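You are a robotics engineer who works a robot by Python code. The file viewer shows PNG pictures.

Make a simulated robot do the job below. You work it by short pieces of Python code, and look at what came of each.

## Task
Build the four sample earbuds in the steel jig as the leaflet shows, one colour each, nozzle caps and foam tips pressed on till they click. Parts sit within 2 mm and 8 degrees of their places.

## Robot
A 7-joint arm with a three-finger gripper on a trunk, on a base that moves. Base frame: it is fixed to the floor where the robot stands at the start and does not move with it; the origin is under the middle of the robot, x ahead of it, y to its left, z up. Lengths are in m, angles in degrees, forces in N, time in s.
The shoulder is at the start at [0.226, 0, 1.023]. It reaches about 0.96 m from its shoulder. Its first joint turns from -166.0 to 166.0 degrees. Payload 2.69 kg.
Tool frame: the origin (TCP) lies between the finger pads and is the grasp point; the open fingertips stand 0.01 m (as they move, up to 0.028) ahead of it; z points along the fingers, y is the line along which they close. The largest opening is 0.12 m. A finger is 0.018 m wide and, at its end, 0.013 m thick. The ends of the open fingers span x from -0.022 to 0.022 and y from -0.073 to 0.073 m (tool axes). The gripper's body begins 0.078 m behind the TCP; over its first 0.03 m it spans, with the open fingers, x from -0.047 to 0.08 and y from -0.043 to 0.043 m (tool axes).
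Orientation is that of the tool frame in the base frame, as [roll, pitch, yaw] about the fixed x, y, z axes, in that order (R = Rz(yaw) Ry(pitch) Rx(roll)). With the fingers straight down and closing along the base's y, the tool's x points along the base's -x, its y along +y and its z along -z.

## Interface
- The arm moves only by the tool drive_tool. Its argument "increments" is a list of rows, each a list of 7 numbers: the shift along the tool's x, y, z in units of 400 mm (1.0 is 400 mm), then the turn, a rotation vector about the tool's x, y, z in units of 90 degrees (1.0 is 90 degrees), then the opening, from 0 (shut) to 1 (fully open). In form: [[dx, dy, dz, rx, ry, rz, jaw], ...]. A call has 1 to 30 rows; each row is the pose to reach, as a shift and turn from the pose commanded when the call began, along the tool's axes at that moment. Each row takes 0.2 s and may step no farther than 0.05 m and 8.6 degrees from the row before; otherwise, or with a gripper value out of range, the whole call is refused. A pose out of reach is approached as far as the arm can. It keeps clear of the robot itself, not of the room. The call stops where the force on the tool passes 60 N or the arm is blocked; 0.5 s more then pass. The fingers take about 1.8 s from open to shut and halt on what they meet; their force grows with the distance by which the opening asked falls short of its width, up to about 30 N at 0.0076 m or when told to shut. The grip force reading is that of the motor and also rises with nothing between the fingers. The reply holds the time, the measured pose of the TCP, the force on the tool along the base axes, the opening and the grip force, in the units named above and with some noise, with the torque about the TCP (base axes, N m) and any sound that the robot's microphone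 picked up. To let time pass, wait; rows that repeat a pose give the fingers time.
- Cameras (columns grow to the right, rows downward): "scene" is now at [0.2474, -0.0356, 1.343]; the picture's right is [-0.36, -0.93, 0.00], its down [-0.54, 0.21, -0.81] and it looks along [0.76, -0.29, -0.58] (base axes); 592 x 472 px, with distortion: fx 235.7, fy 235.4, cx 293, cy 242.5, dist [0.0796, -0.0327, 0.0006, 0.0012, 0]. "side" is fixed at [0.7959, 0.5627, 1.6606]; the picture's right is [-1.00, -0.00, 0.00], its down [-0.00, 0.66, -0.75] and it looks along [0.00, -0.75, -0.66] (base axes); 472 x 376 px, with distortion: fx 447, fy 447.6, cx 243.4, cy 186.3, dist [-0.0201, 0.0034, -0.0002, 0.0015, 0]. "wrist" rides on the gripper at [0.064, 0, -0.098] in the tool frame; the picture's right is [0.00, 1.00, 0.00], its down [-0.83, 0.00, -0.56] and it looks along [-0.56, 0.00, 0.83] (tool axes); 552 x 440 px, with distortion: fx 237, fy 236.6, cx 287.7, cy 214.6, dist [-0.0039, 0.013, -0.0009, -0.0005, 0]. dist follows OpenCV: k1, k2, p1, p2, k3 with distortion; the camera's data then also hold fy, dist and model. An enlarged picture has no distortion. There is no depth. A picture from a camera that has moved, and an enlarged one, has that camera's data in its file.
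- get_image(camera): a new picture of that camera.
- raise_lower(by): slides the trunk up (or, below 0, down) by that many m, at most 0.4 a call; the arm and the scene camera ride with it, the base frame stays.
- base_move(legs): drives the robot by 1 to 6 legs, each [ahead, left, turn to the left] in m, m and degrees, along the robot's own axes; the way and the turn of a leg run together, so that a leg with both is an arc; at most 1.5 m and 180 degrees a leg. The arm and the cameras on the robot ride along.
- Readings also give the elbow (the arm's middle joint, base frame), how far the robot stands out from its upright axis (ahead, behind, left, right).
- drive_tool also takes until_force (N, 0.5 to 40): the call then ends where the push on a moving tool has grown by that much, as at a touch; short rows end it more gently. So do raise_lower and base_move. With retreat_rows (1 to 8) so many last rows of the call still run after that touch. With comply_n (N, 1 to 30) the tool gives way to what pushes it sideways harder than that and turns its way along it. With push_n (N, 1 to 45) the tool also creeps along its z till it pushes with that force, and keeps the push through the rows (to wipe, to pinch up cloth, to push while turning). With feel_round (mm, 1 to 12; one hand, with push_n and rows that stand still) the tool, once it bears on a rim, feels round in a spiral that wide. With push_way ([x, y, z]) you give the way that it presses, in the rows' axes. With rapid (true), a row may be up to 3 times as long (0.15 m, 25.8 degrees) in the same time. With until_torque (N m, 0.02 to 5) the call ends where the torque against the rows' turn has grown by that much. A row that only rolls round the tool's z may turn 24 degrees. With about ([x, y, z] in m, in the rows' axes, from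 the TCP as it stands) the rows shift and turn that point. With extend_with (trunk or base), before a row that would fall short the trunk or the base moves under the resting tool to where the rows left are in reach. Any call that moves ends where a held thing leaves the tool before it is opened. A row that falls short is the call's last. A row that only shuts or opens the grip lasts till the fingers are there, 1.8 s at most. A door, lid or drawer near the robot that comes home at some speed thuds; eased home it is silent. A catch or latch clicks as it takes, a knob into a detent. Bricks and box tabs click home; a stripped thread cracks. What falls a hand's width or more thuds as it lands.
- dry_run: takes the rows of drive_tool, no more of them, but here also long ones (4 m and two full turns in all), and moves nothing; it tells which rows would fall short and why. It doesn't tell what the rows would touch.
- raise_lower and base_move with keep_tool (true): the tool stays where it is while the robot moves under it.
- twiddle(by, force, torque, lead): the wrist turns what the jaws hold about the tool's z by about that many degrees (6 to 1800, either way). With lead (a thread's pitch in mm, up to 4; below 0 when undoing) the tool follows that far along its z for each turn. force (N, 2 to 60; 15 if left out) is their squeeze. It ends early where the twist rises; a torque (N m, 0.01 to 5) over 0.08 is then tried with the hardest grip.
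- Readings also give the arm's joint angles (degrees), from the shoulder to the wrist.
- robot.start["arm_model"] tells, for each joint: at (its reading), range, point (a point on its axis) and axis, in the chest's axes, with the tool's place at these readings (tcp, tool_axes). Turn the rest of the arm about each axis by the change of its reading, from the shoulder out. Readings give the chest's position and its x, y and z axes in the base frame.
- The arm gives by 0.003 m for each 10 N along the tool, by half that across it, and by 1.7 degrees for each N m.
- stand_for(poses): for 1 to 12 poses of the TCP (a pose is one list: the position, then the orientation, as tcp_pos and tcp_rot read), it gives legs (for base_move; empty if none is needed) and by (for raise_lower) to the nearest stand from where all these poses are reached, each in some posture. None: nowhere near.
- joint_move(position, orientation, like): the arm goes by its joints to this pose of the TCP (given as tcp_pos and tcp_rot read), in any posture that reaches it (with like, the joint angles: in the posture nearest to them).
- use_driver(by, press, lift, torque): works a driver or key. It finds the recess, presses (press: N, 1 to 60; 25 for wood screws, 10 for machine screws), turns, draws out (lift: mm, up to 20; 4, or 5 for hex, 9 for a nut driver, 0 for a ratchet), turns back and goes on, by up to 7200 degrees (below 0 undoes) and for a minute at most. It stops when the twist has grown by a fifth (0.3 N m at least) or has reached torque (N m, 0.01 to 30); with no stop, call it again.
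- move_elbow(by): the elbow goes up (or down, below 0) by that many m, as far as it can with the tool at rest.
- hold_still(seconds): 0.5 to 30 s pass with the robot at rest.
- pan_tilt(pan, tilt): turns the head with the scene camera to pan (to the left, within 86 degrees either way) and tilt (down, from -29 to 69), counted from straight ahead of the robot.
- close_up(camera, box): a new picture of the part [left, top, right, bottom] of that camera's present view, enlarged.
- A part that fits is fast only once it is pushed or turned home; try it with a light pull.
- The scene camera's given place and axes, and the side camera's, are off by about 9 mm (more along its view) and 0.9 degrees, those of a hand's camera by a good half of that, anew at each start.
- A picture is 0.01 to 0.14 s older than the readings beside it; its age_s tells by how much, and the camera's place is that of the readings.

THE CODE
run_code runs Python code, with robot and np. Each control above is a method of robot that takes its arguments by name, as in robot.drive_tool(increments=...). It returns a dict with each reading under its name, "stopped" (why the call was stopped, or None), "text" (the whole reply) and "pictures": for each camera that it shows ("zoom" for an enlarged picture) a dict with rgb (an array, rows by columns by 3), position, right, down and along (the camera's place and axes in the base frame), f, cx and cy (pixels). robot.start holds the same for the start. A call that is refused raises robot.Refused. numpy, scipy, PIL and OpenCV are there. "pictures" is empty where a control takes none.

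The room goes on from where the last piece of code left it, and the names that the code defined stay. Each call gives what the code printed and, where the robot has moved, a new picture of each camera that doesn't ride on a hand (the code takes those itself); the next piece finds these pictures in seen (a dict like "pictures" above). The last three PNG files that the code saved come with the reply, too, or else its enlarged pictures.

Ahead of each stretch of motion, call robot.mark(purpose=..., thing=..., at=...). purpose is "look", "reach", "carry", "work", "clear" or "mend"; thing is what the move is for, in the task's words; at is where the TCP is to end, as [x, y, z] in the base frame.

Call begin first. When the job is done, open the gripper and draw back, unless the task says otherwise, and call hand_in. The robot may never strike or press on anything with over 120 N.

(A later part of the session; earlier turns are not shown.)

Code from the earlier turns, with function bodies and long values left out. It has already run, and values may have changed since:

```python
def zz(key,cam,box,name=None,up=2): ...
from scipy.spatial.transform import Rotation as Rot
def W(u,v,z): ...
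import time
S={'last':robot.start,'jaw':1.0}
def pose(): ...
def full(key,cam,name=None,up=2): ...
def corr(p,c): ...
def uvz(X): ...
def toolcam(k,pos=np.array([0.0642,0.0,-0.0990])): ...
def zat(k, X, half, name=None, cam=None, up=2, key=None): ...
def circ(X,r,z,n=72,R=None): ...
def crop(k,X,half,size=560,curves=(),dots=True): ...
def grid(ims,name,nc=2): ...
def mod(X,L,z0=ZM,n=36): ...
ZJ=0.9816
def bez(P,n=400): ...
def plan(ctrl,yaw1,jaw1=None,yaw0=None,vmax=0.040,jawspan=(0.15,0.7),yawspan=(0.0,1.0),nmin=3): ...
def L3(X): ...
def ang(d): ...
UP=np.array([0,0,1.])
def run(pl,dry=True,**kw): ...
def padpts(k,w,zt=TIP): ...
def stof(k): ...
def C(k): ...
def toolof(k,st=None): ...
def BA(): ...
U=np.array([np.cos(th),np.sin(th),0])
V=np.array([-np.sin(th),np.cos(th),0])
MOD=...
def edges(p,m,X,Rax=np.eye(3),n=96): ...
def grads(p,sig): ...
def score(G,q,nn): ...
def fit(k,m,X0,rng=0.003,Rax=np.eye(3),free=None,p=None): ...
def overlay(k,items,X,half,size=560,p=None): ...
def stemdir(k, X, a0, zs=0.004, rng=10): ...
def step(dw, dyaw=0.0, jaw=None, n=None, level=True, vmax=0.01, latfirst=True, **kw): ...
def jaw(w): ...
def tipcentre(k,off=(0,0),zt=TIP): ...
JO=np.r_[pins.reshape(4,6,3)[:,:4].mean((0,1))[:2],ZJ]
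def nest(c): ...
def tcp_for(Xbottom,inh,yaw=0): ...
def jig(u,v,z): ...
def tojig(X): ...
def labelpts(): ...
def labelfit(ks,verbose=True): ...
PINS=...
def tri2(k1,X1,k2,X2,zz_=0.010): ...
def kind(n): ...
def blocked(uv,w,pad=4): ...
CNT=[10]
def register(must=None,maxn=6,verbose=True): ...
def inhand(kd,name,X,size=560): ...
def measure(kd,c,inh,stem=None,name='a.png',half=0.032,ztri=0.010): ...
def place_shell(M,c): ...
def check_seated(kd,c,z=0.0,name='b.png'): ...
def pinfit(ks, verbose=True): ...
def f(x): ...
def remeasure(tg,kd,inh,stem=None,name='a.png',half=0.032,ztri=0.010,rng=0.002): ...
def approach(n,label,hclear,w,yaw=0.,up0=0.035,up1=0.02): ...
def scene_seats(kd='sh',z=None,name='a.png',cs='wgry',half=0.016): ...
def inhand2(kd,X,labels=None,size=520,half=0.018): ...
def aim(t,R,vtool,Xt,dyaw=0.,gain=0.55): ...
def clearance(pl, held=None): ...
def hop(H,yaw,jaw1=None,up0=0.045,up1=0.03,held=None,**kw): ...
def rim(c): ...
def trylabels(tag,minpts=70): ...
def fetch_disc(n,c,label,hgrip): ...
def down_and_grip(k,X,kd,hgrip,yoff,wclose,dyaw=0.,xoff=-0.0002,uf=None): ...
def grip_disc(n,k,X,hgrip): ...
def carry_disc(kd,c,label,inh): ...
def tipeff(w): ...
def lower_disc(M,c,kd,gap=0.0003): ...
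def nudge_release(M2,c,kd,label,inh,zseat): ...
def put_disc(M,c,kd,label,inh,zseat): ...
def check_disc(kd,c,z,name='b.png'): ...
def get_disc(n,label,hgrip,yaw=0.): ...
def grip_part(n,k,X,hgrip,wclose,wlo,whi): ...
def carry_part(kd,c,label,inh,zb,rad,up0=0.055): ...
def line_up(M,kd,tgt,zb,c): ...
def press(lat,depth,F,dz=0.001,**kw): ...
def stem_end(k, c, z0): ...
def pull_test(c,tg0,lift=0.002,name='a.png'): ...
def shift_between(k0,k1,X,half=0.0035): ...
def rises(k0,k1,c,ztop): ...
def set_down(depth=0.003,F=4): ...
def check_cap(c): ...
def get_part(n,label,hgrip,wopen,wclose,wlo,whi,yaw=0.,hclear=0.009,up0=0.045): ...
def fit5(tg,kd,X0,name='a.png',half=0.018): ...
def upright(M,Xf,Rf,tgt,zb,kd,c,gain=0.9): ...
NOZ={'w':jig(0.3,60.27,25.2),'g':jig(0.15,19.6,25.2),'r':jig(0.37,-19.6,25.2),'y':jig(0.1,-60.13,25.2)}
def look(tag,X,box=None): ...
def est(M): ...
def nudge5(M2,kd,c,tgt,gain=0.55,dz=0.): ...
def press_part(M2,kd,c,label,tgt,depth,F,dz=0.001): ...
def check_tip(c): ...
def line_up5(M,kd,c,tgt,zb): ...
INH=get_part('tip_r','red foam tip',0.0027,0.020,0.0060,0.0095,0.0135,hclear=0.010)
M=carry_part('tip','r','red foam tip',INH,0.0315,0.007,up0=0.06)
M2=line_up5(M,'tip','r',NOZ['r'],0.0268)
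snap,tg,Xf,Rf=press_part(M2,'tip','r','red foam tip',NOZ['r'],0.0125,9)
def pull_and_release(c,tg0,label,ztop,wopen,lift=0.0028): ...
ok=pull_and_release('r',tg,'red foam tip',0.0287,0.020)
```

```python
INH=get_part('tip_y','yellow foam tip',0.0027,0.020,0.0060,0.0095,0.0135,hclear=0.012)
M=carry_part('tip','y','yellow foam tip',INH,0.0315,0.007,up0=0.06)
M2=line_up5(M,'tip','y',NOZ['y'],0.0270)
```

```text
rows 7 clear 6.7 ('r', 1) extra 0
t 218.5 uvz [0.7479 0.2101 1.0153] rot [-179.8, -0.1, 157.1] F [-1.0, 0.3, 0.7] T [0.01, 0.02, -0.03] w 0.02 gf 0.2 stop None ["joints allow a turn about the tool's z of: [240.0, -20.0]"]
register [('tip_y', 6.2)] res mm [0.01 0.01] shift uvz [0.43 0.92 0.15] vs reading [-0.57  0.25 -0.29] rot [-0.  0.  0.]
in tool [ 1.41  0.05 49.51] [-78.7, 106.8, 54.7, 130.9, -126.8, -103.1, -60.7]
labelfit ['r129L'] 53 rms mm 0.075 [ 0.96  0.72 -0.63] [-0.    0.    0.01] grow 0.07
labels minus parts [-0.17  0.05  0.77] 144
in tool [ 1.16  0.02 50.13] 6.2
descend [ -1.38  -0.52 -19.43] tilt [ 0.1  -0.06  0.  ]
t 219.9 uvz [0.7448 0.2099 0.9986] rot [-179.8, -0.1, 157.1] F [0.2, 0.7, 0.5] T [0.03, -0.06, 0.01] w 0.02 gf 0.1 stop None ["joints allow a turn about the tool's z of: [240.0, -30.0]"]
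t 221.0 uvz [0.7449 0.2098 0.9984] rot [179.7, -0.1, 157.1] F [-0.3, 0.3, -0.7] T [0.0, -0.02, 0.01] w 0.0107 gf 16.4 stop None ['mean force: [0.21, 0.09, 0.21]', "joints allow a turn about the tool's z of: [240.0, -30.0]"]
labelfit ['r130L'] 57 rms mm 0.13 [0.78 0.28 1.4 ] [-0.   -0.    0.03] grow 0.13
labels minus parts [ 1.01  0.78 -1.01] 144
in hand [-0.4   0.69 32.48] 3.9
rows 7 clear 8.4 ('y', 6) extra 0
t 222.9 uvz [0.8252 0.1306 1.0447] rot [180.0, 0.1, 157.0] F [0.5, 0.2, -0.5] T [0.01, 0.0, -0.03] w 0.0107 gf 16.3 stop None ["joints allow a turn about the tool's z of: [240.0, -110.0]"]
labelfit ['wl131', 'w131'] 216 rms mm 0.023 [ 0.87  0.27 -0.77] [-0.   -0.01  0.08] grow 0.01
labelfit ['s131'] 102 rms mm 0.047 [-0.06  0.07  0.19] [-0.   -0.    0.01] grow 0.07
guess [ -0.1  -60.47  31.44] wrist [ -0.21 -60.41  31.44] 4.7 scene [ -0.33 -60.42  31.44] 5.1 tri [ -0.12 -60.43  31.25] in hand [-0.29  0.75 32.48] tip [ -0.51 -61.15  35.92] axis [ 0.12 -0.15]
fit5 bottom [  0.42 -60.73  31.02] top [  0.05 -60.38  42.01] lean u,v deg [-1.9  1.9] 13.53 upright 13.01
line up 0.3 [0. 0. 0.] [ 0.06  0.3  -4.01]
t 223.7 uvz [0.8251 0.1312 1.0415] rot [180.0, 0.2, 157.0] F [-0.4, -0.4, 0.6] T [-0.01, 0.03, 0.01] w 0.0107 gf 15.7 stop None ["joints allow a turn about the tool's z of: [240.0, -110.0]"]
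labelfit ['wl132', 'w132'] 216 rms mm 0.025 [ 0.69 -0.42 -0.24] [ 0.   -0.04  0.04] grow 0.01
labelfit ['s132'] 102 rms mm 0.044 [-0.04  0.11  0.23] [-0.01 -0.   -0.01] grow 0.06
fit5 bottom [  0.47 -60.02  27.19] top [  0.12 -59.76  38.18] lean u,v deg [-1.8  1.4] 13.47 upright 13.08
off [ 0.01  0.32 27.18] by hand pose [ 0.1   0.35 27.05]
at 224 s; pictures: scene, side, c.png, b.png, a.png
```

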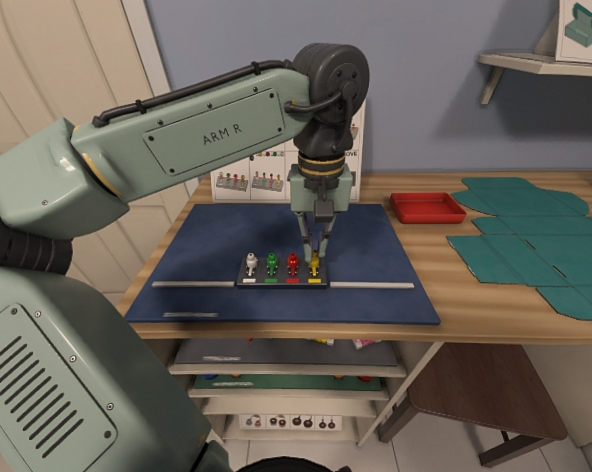

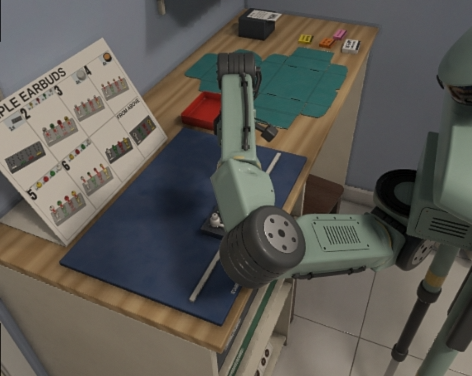

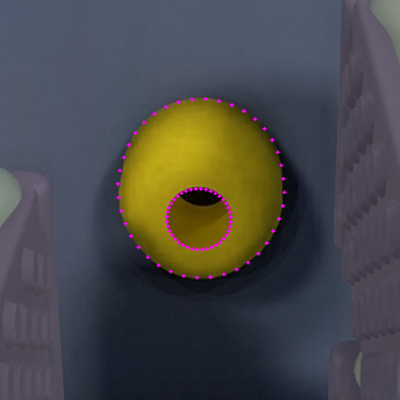

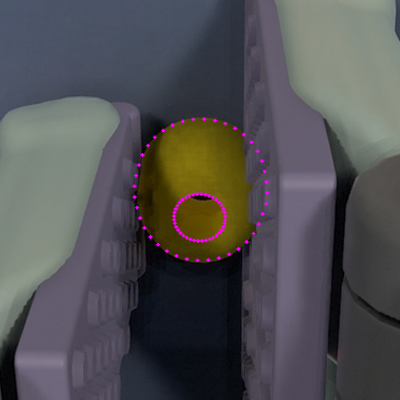

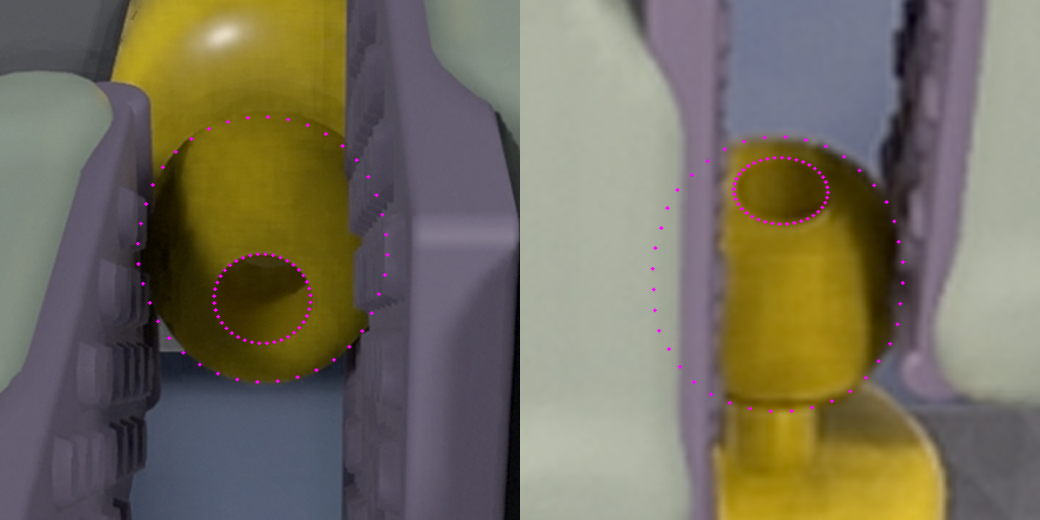

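```python
snap,tg,Xf,Rf=press_part(M2,'tip','y','yellow foam tip',NOZ['y'],0.0135,9)
```

```text
t 227.4 uvz [0.8244 0.1305 1.0307] rot [-179.9, 0.2, 157.0] F [0.3, 0.9, 2.2] T [-0.04, 0.01, -0.01] w 0.0107 gf 16.2 stop stopped in row 15: the force on the tool changed by as much as was asked; the commanded pose now lies on the row's line, as far along as the tool got ["joints allow a turn about the tool's z of: [240.0, -110.0]", 'heard: snap', "stopped in row 15: the force on the tool changed by as much as was asked; the commanded pose now lies on the row's line, as far along as the tool got"]
labelfit ['wl133', 'w133'] 216 rms mm 0.02 [ 0.25 -0.32 -0.02] [ 0.   -0.03  0.08] grow 0.01
labelfit ['s133'] 102 rms mm 0.036 [0.   0.13 0.16] [-0.01  0.    0.01] grow 0.06
fit5 bottom [  0.24 -60.13  17.43] top [ -0.   -59.9   28.43] lean u,v deg [-1.3  1.2] 12.94 upright 12.66
by hand pose [ -0.05 -59.99  17.56] fingertip [ -0.61 -60.71  22.47] snap True
at 227 s; pictures: scene, side, a.png
```

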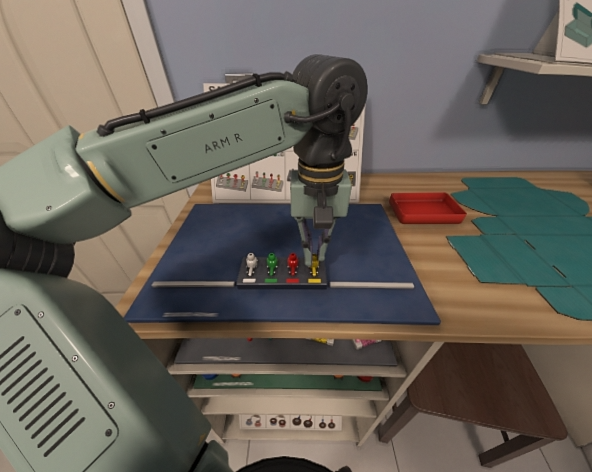

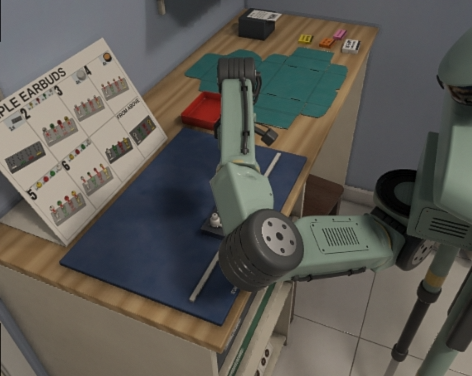

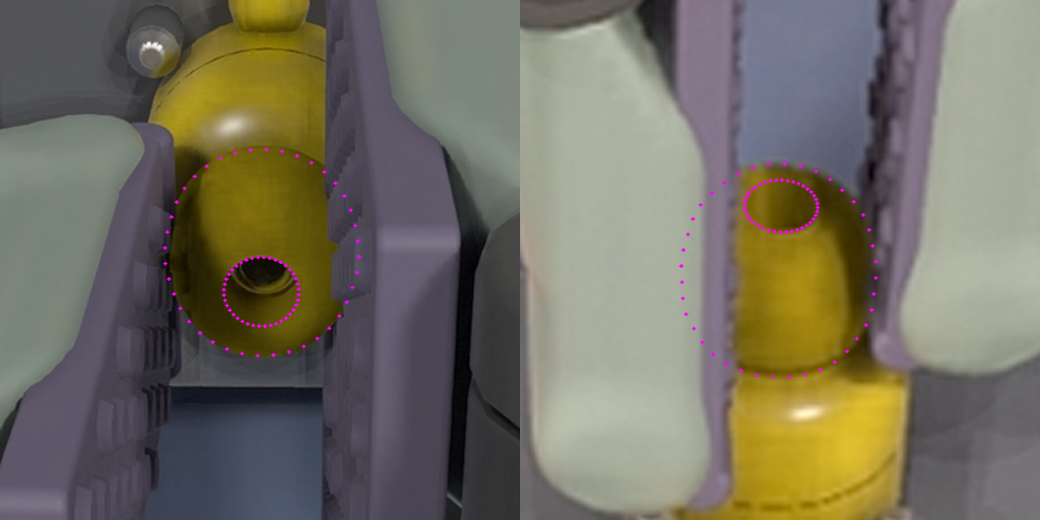

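```python
ok=pull_and_release('y',tg,'yellow foam tip',0.0287,0.020); assert ok
check_tip('y')
p0=pose()[0]; E=W(0.72,0.33,1.085)
robot.mark(purpose='clear',thing='sample earbuds',at=L3(E))
pl=plan([p0+UP*0.05,p0+UP*0.06,E],0.0,0.12,jawspan=(0.35,1),nmin=10); print([np.round(uvz(x),3).tolist() for x in pl[0]],np.round(pl[2],2))
r=run(pl); time.sleep(1.0)
zz('fin','scene',[232,228,331,307],'a.png'); labelfit('fin')
full('dfin','side'); zat('dfin',JO+UP*0.01,0.08,'c.png',key='dfin2')
ims=[]
for c in 'wgry':
    Xt_,s=fit('fin','tip',np.r_[NOZ[c][:2],ZJ+0.018],rng=0.0015); a,sp=stemdir('fin',np.r_[Xt_[:2],ZJ-0.0004],180,rng=6)
    print(c,'tip',tojig(Xt_),round(s,1),'stem',round(a,1))
```

```text
t 228.1 uvz [0.8252 0.1314 1.0337] rot [180.0, 0.2, 157.0] F [-0.8, -0.6, 0.2] T [0.0, -0.01, 0.0] w 0.0107 gf 15.5 stop None ["joints allow a turn about the tool's z of: [240.0, -110.0]"]
stem, top rose by 2.86 2.98
t 229.0 uvz [0.8241 0.1316 1.0311] rot [180.0, 0.2, 157.0] F [-1.0, 0.3, 1.4] T [0.01, 0.0, 0.03] w 0.0107 gf 16.1 stop None ["joints allow a turn about the tool's z of: [240.0, -110.0]"]
t 229.8 uvz [0.8241 0.1317 1.0311] rot [180.0, 0.2, 157.0] F [-0.4, 0.5, -0.2] T [0.0, -0.02, -0.01] w 0.0201 gf 0.1 stop None ['mean force: [0.22, -0.15, 0.64]', "joints allow a turn about the tool's z of: [240.0, -110.0]"]
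labelfit ['wl135', 'w135'] 216 rms mm 0.023 [ 0.18 -0.36  0.02] [ 0.   -0.03  0.08] grow 0.01
labelfit ['s135'] 102 rms mm 0.062 [-0.11  0.27  0.5 ] [-0.01 -0.   -0.01] grow 0.06
seated: wrist [ -0.1  -59.66  18.  ] 6.4 scene [ -0.22 -59.7   18.  ] 6.9 tri [ -0.01 -59.7   17.8 ]
[[0.824, 0.132, 1.043], [0.823, 0.133, 1.057], [0.819, 0.141, 1.07], [0.811, 0.158, 1.079], [0.797, 0.184, 1.084], [0.78, 0.215, 1.086], [0.763, 0.249, 1.087], [0.746, 0.281, 1.086], [0.731, 0.309, 1.086], [0.72, 0.33, 1.085]] [0.17 0.17 0.17 1.   1.   1.   1.   1.   1.   1.  ]
t 232.3 uvz [0.7214 0.3281 1.0833] rot [-179.6, -0.1, 157.1] F [0.5, 0.6, -0.6] T [-0.01, 0.04, -0.03] w 0.1195 gf 0.2 stop None ["joints allow a turn about the tool's z of: [210.0, 0.0]"]
labelfit ['fin'] 144 rms mm 0.051 [-0.17  0.21  0.46] [-0.01 -0.   -0.01] grow 0.06
w tip [-0.32 59.74 18.  ] 8.5 stem 179.0
g tip [-0.22 20.26 18.  ] 7.2 stem 180.2
r tip [  0.19 -19.94  18.  ] 8.2 stem 181.2
y tip [ -0.13 -59.68  18.  ] 8.7 stem 181.0
at 232 s; pictures: scene, side, b.png, a.png, c.png
```

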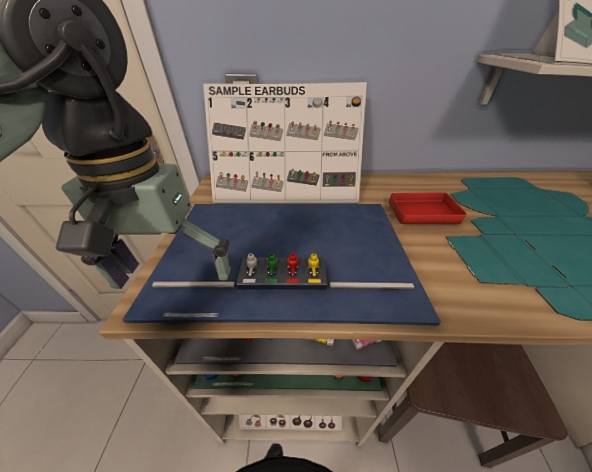

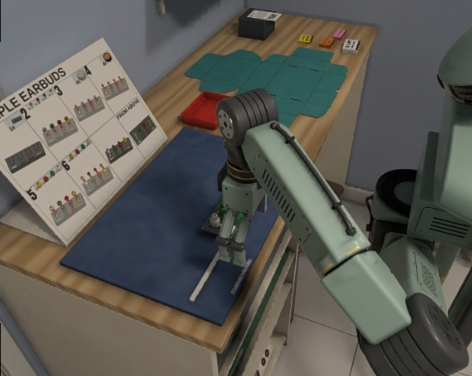

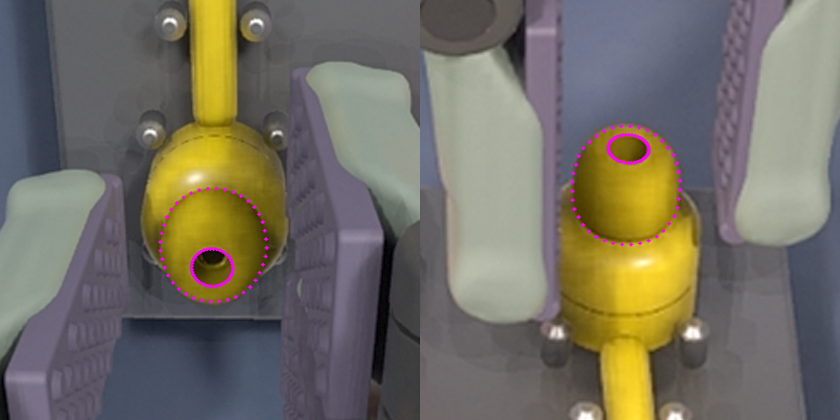

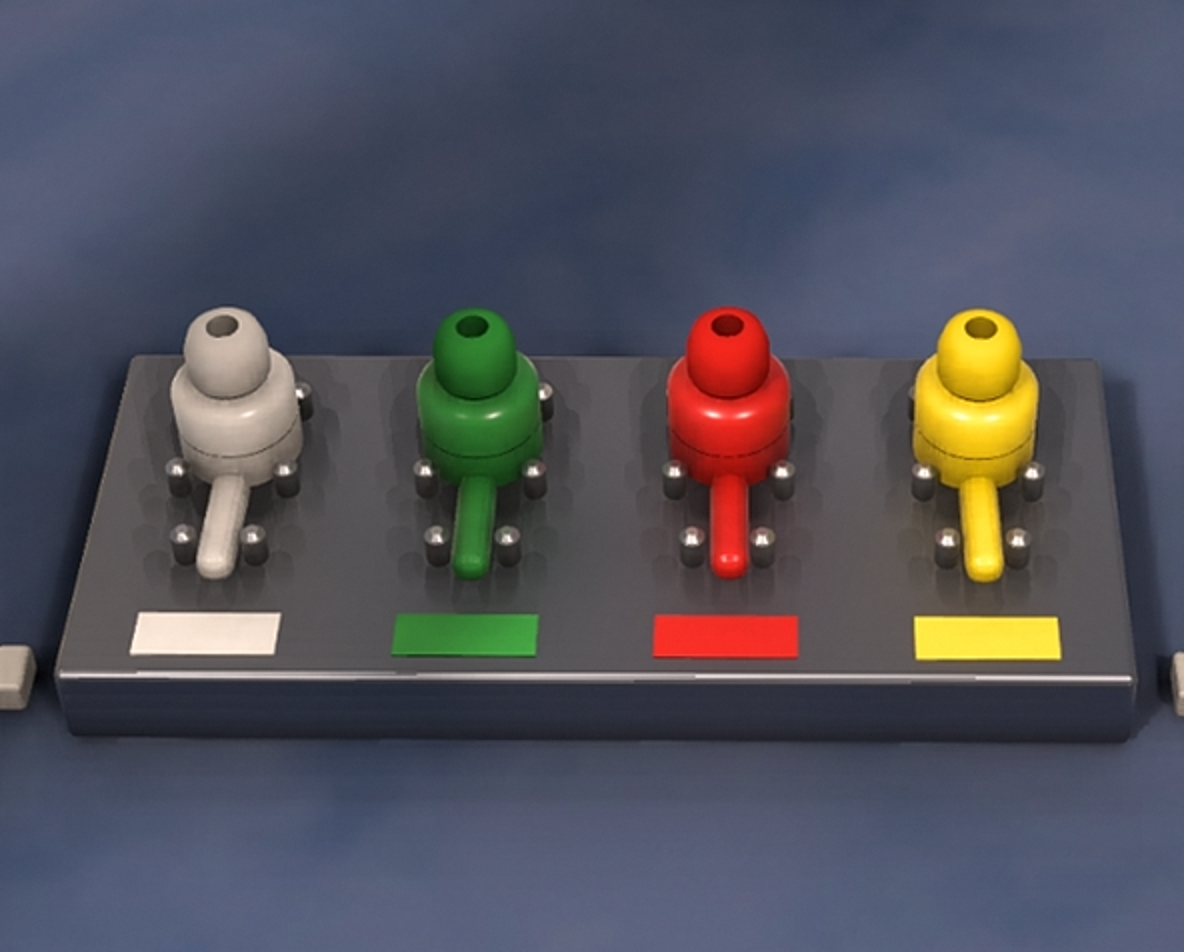

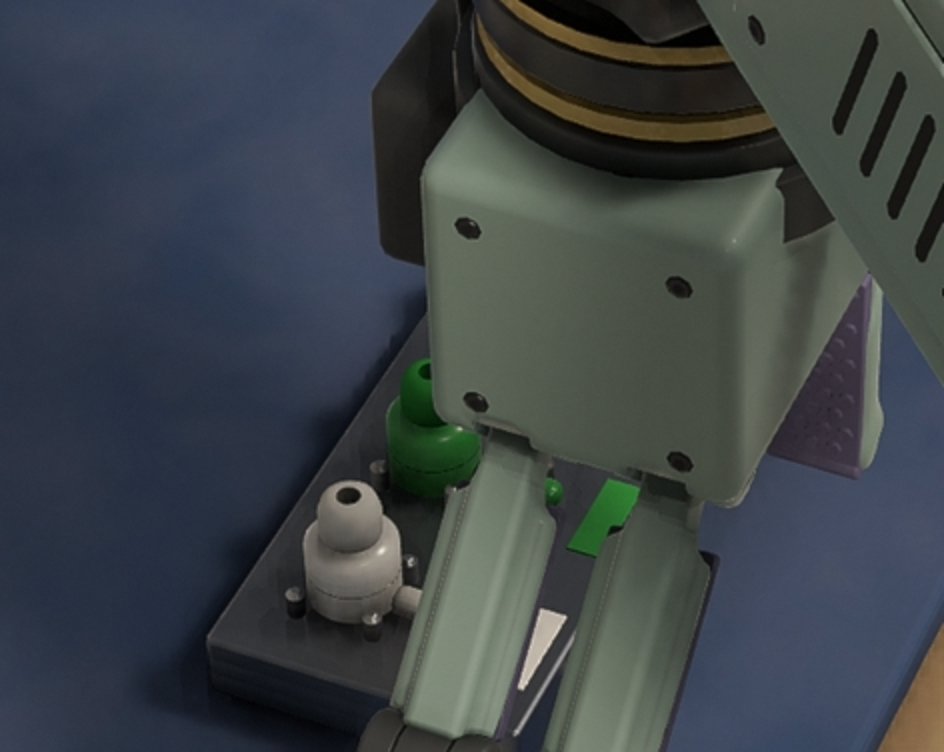

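Request:
hand_in()

```text
Handed in.
```

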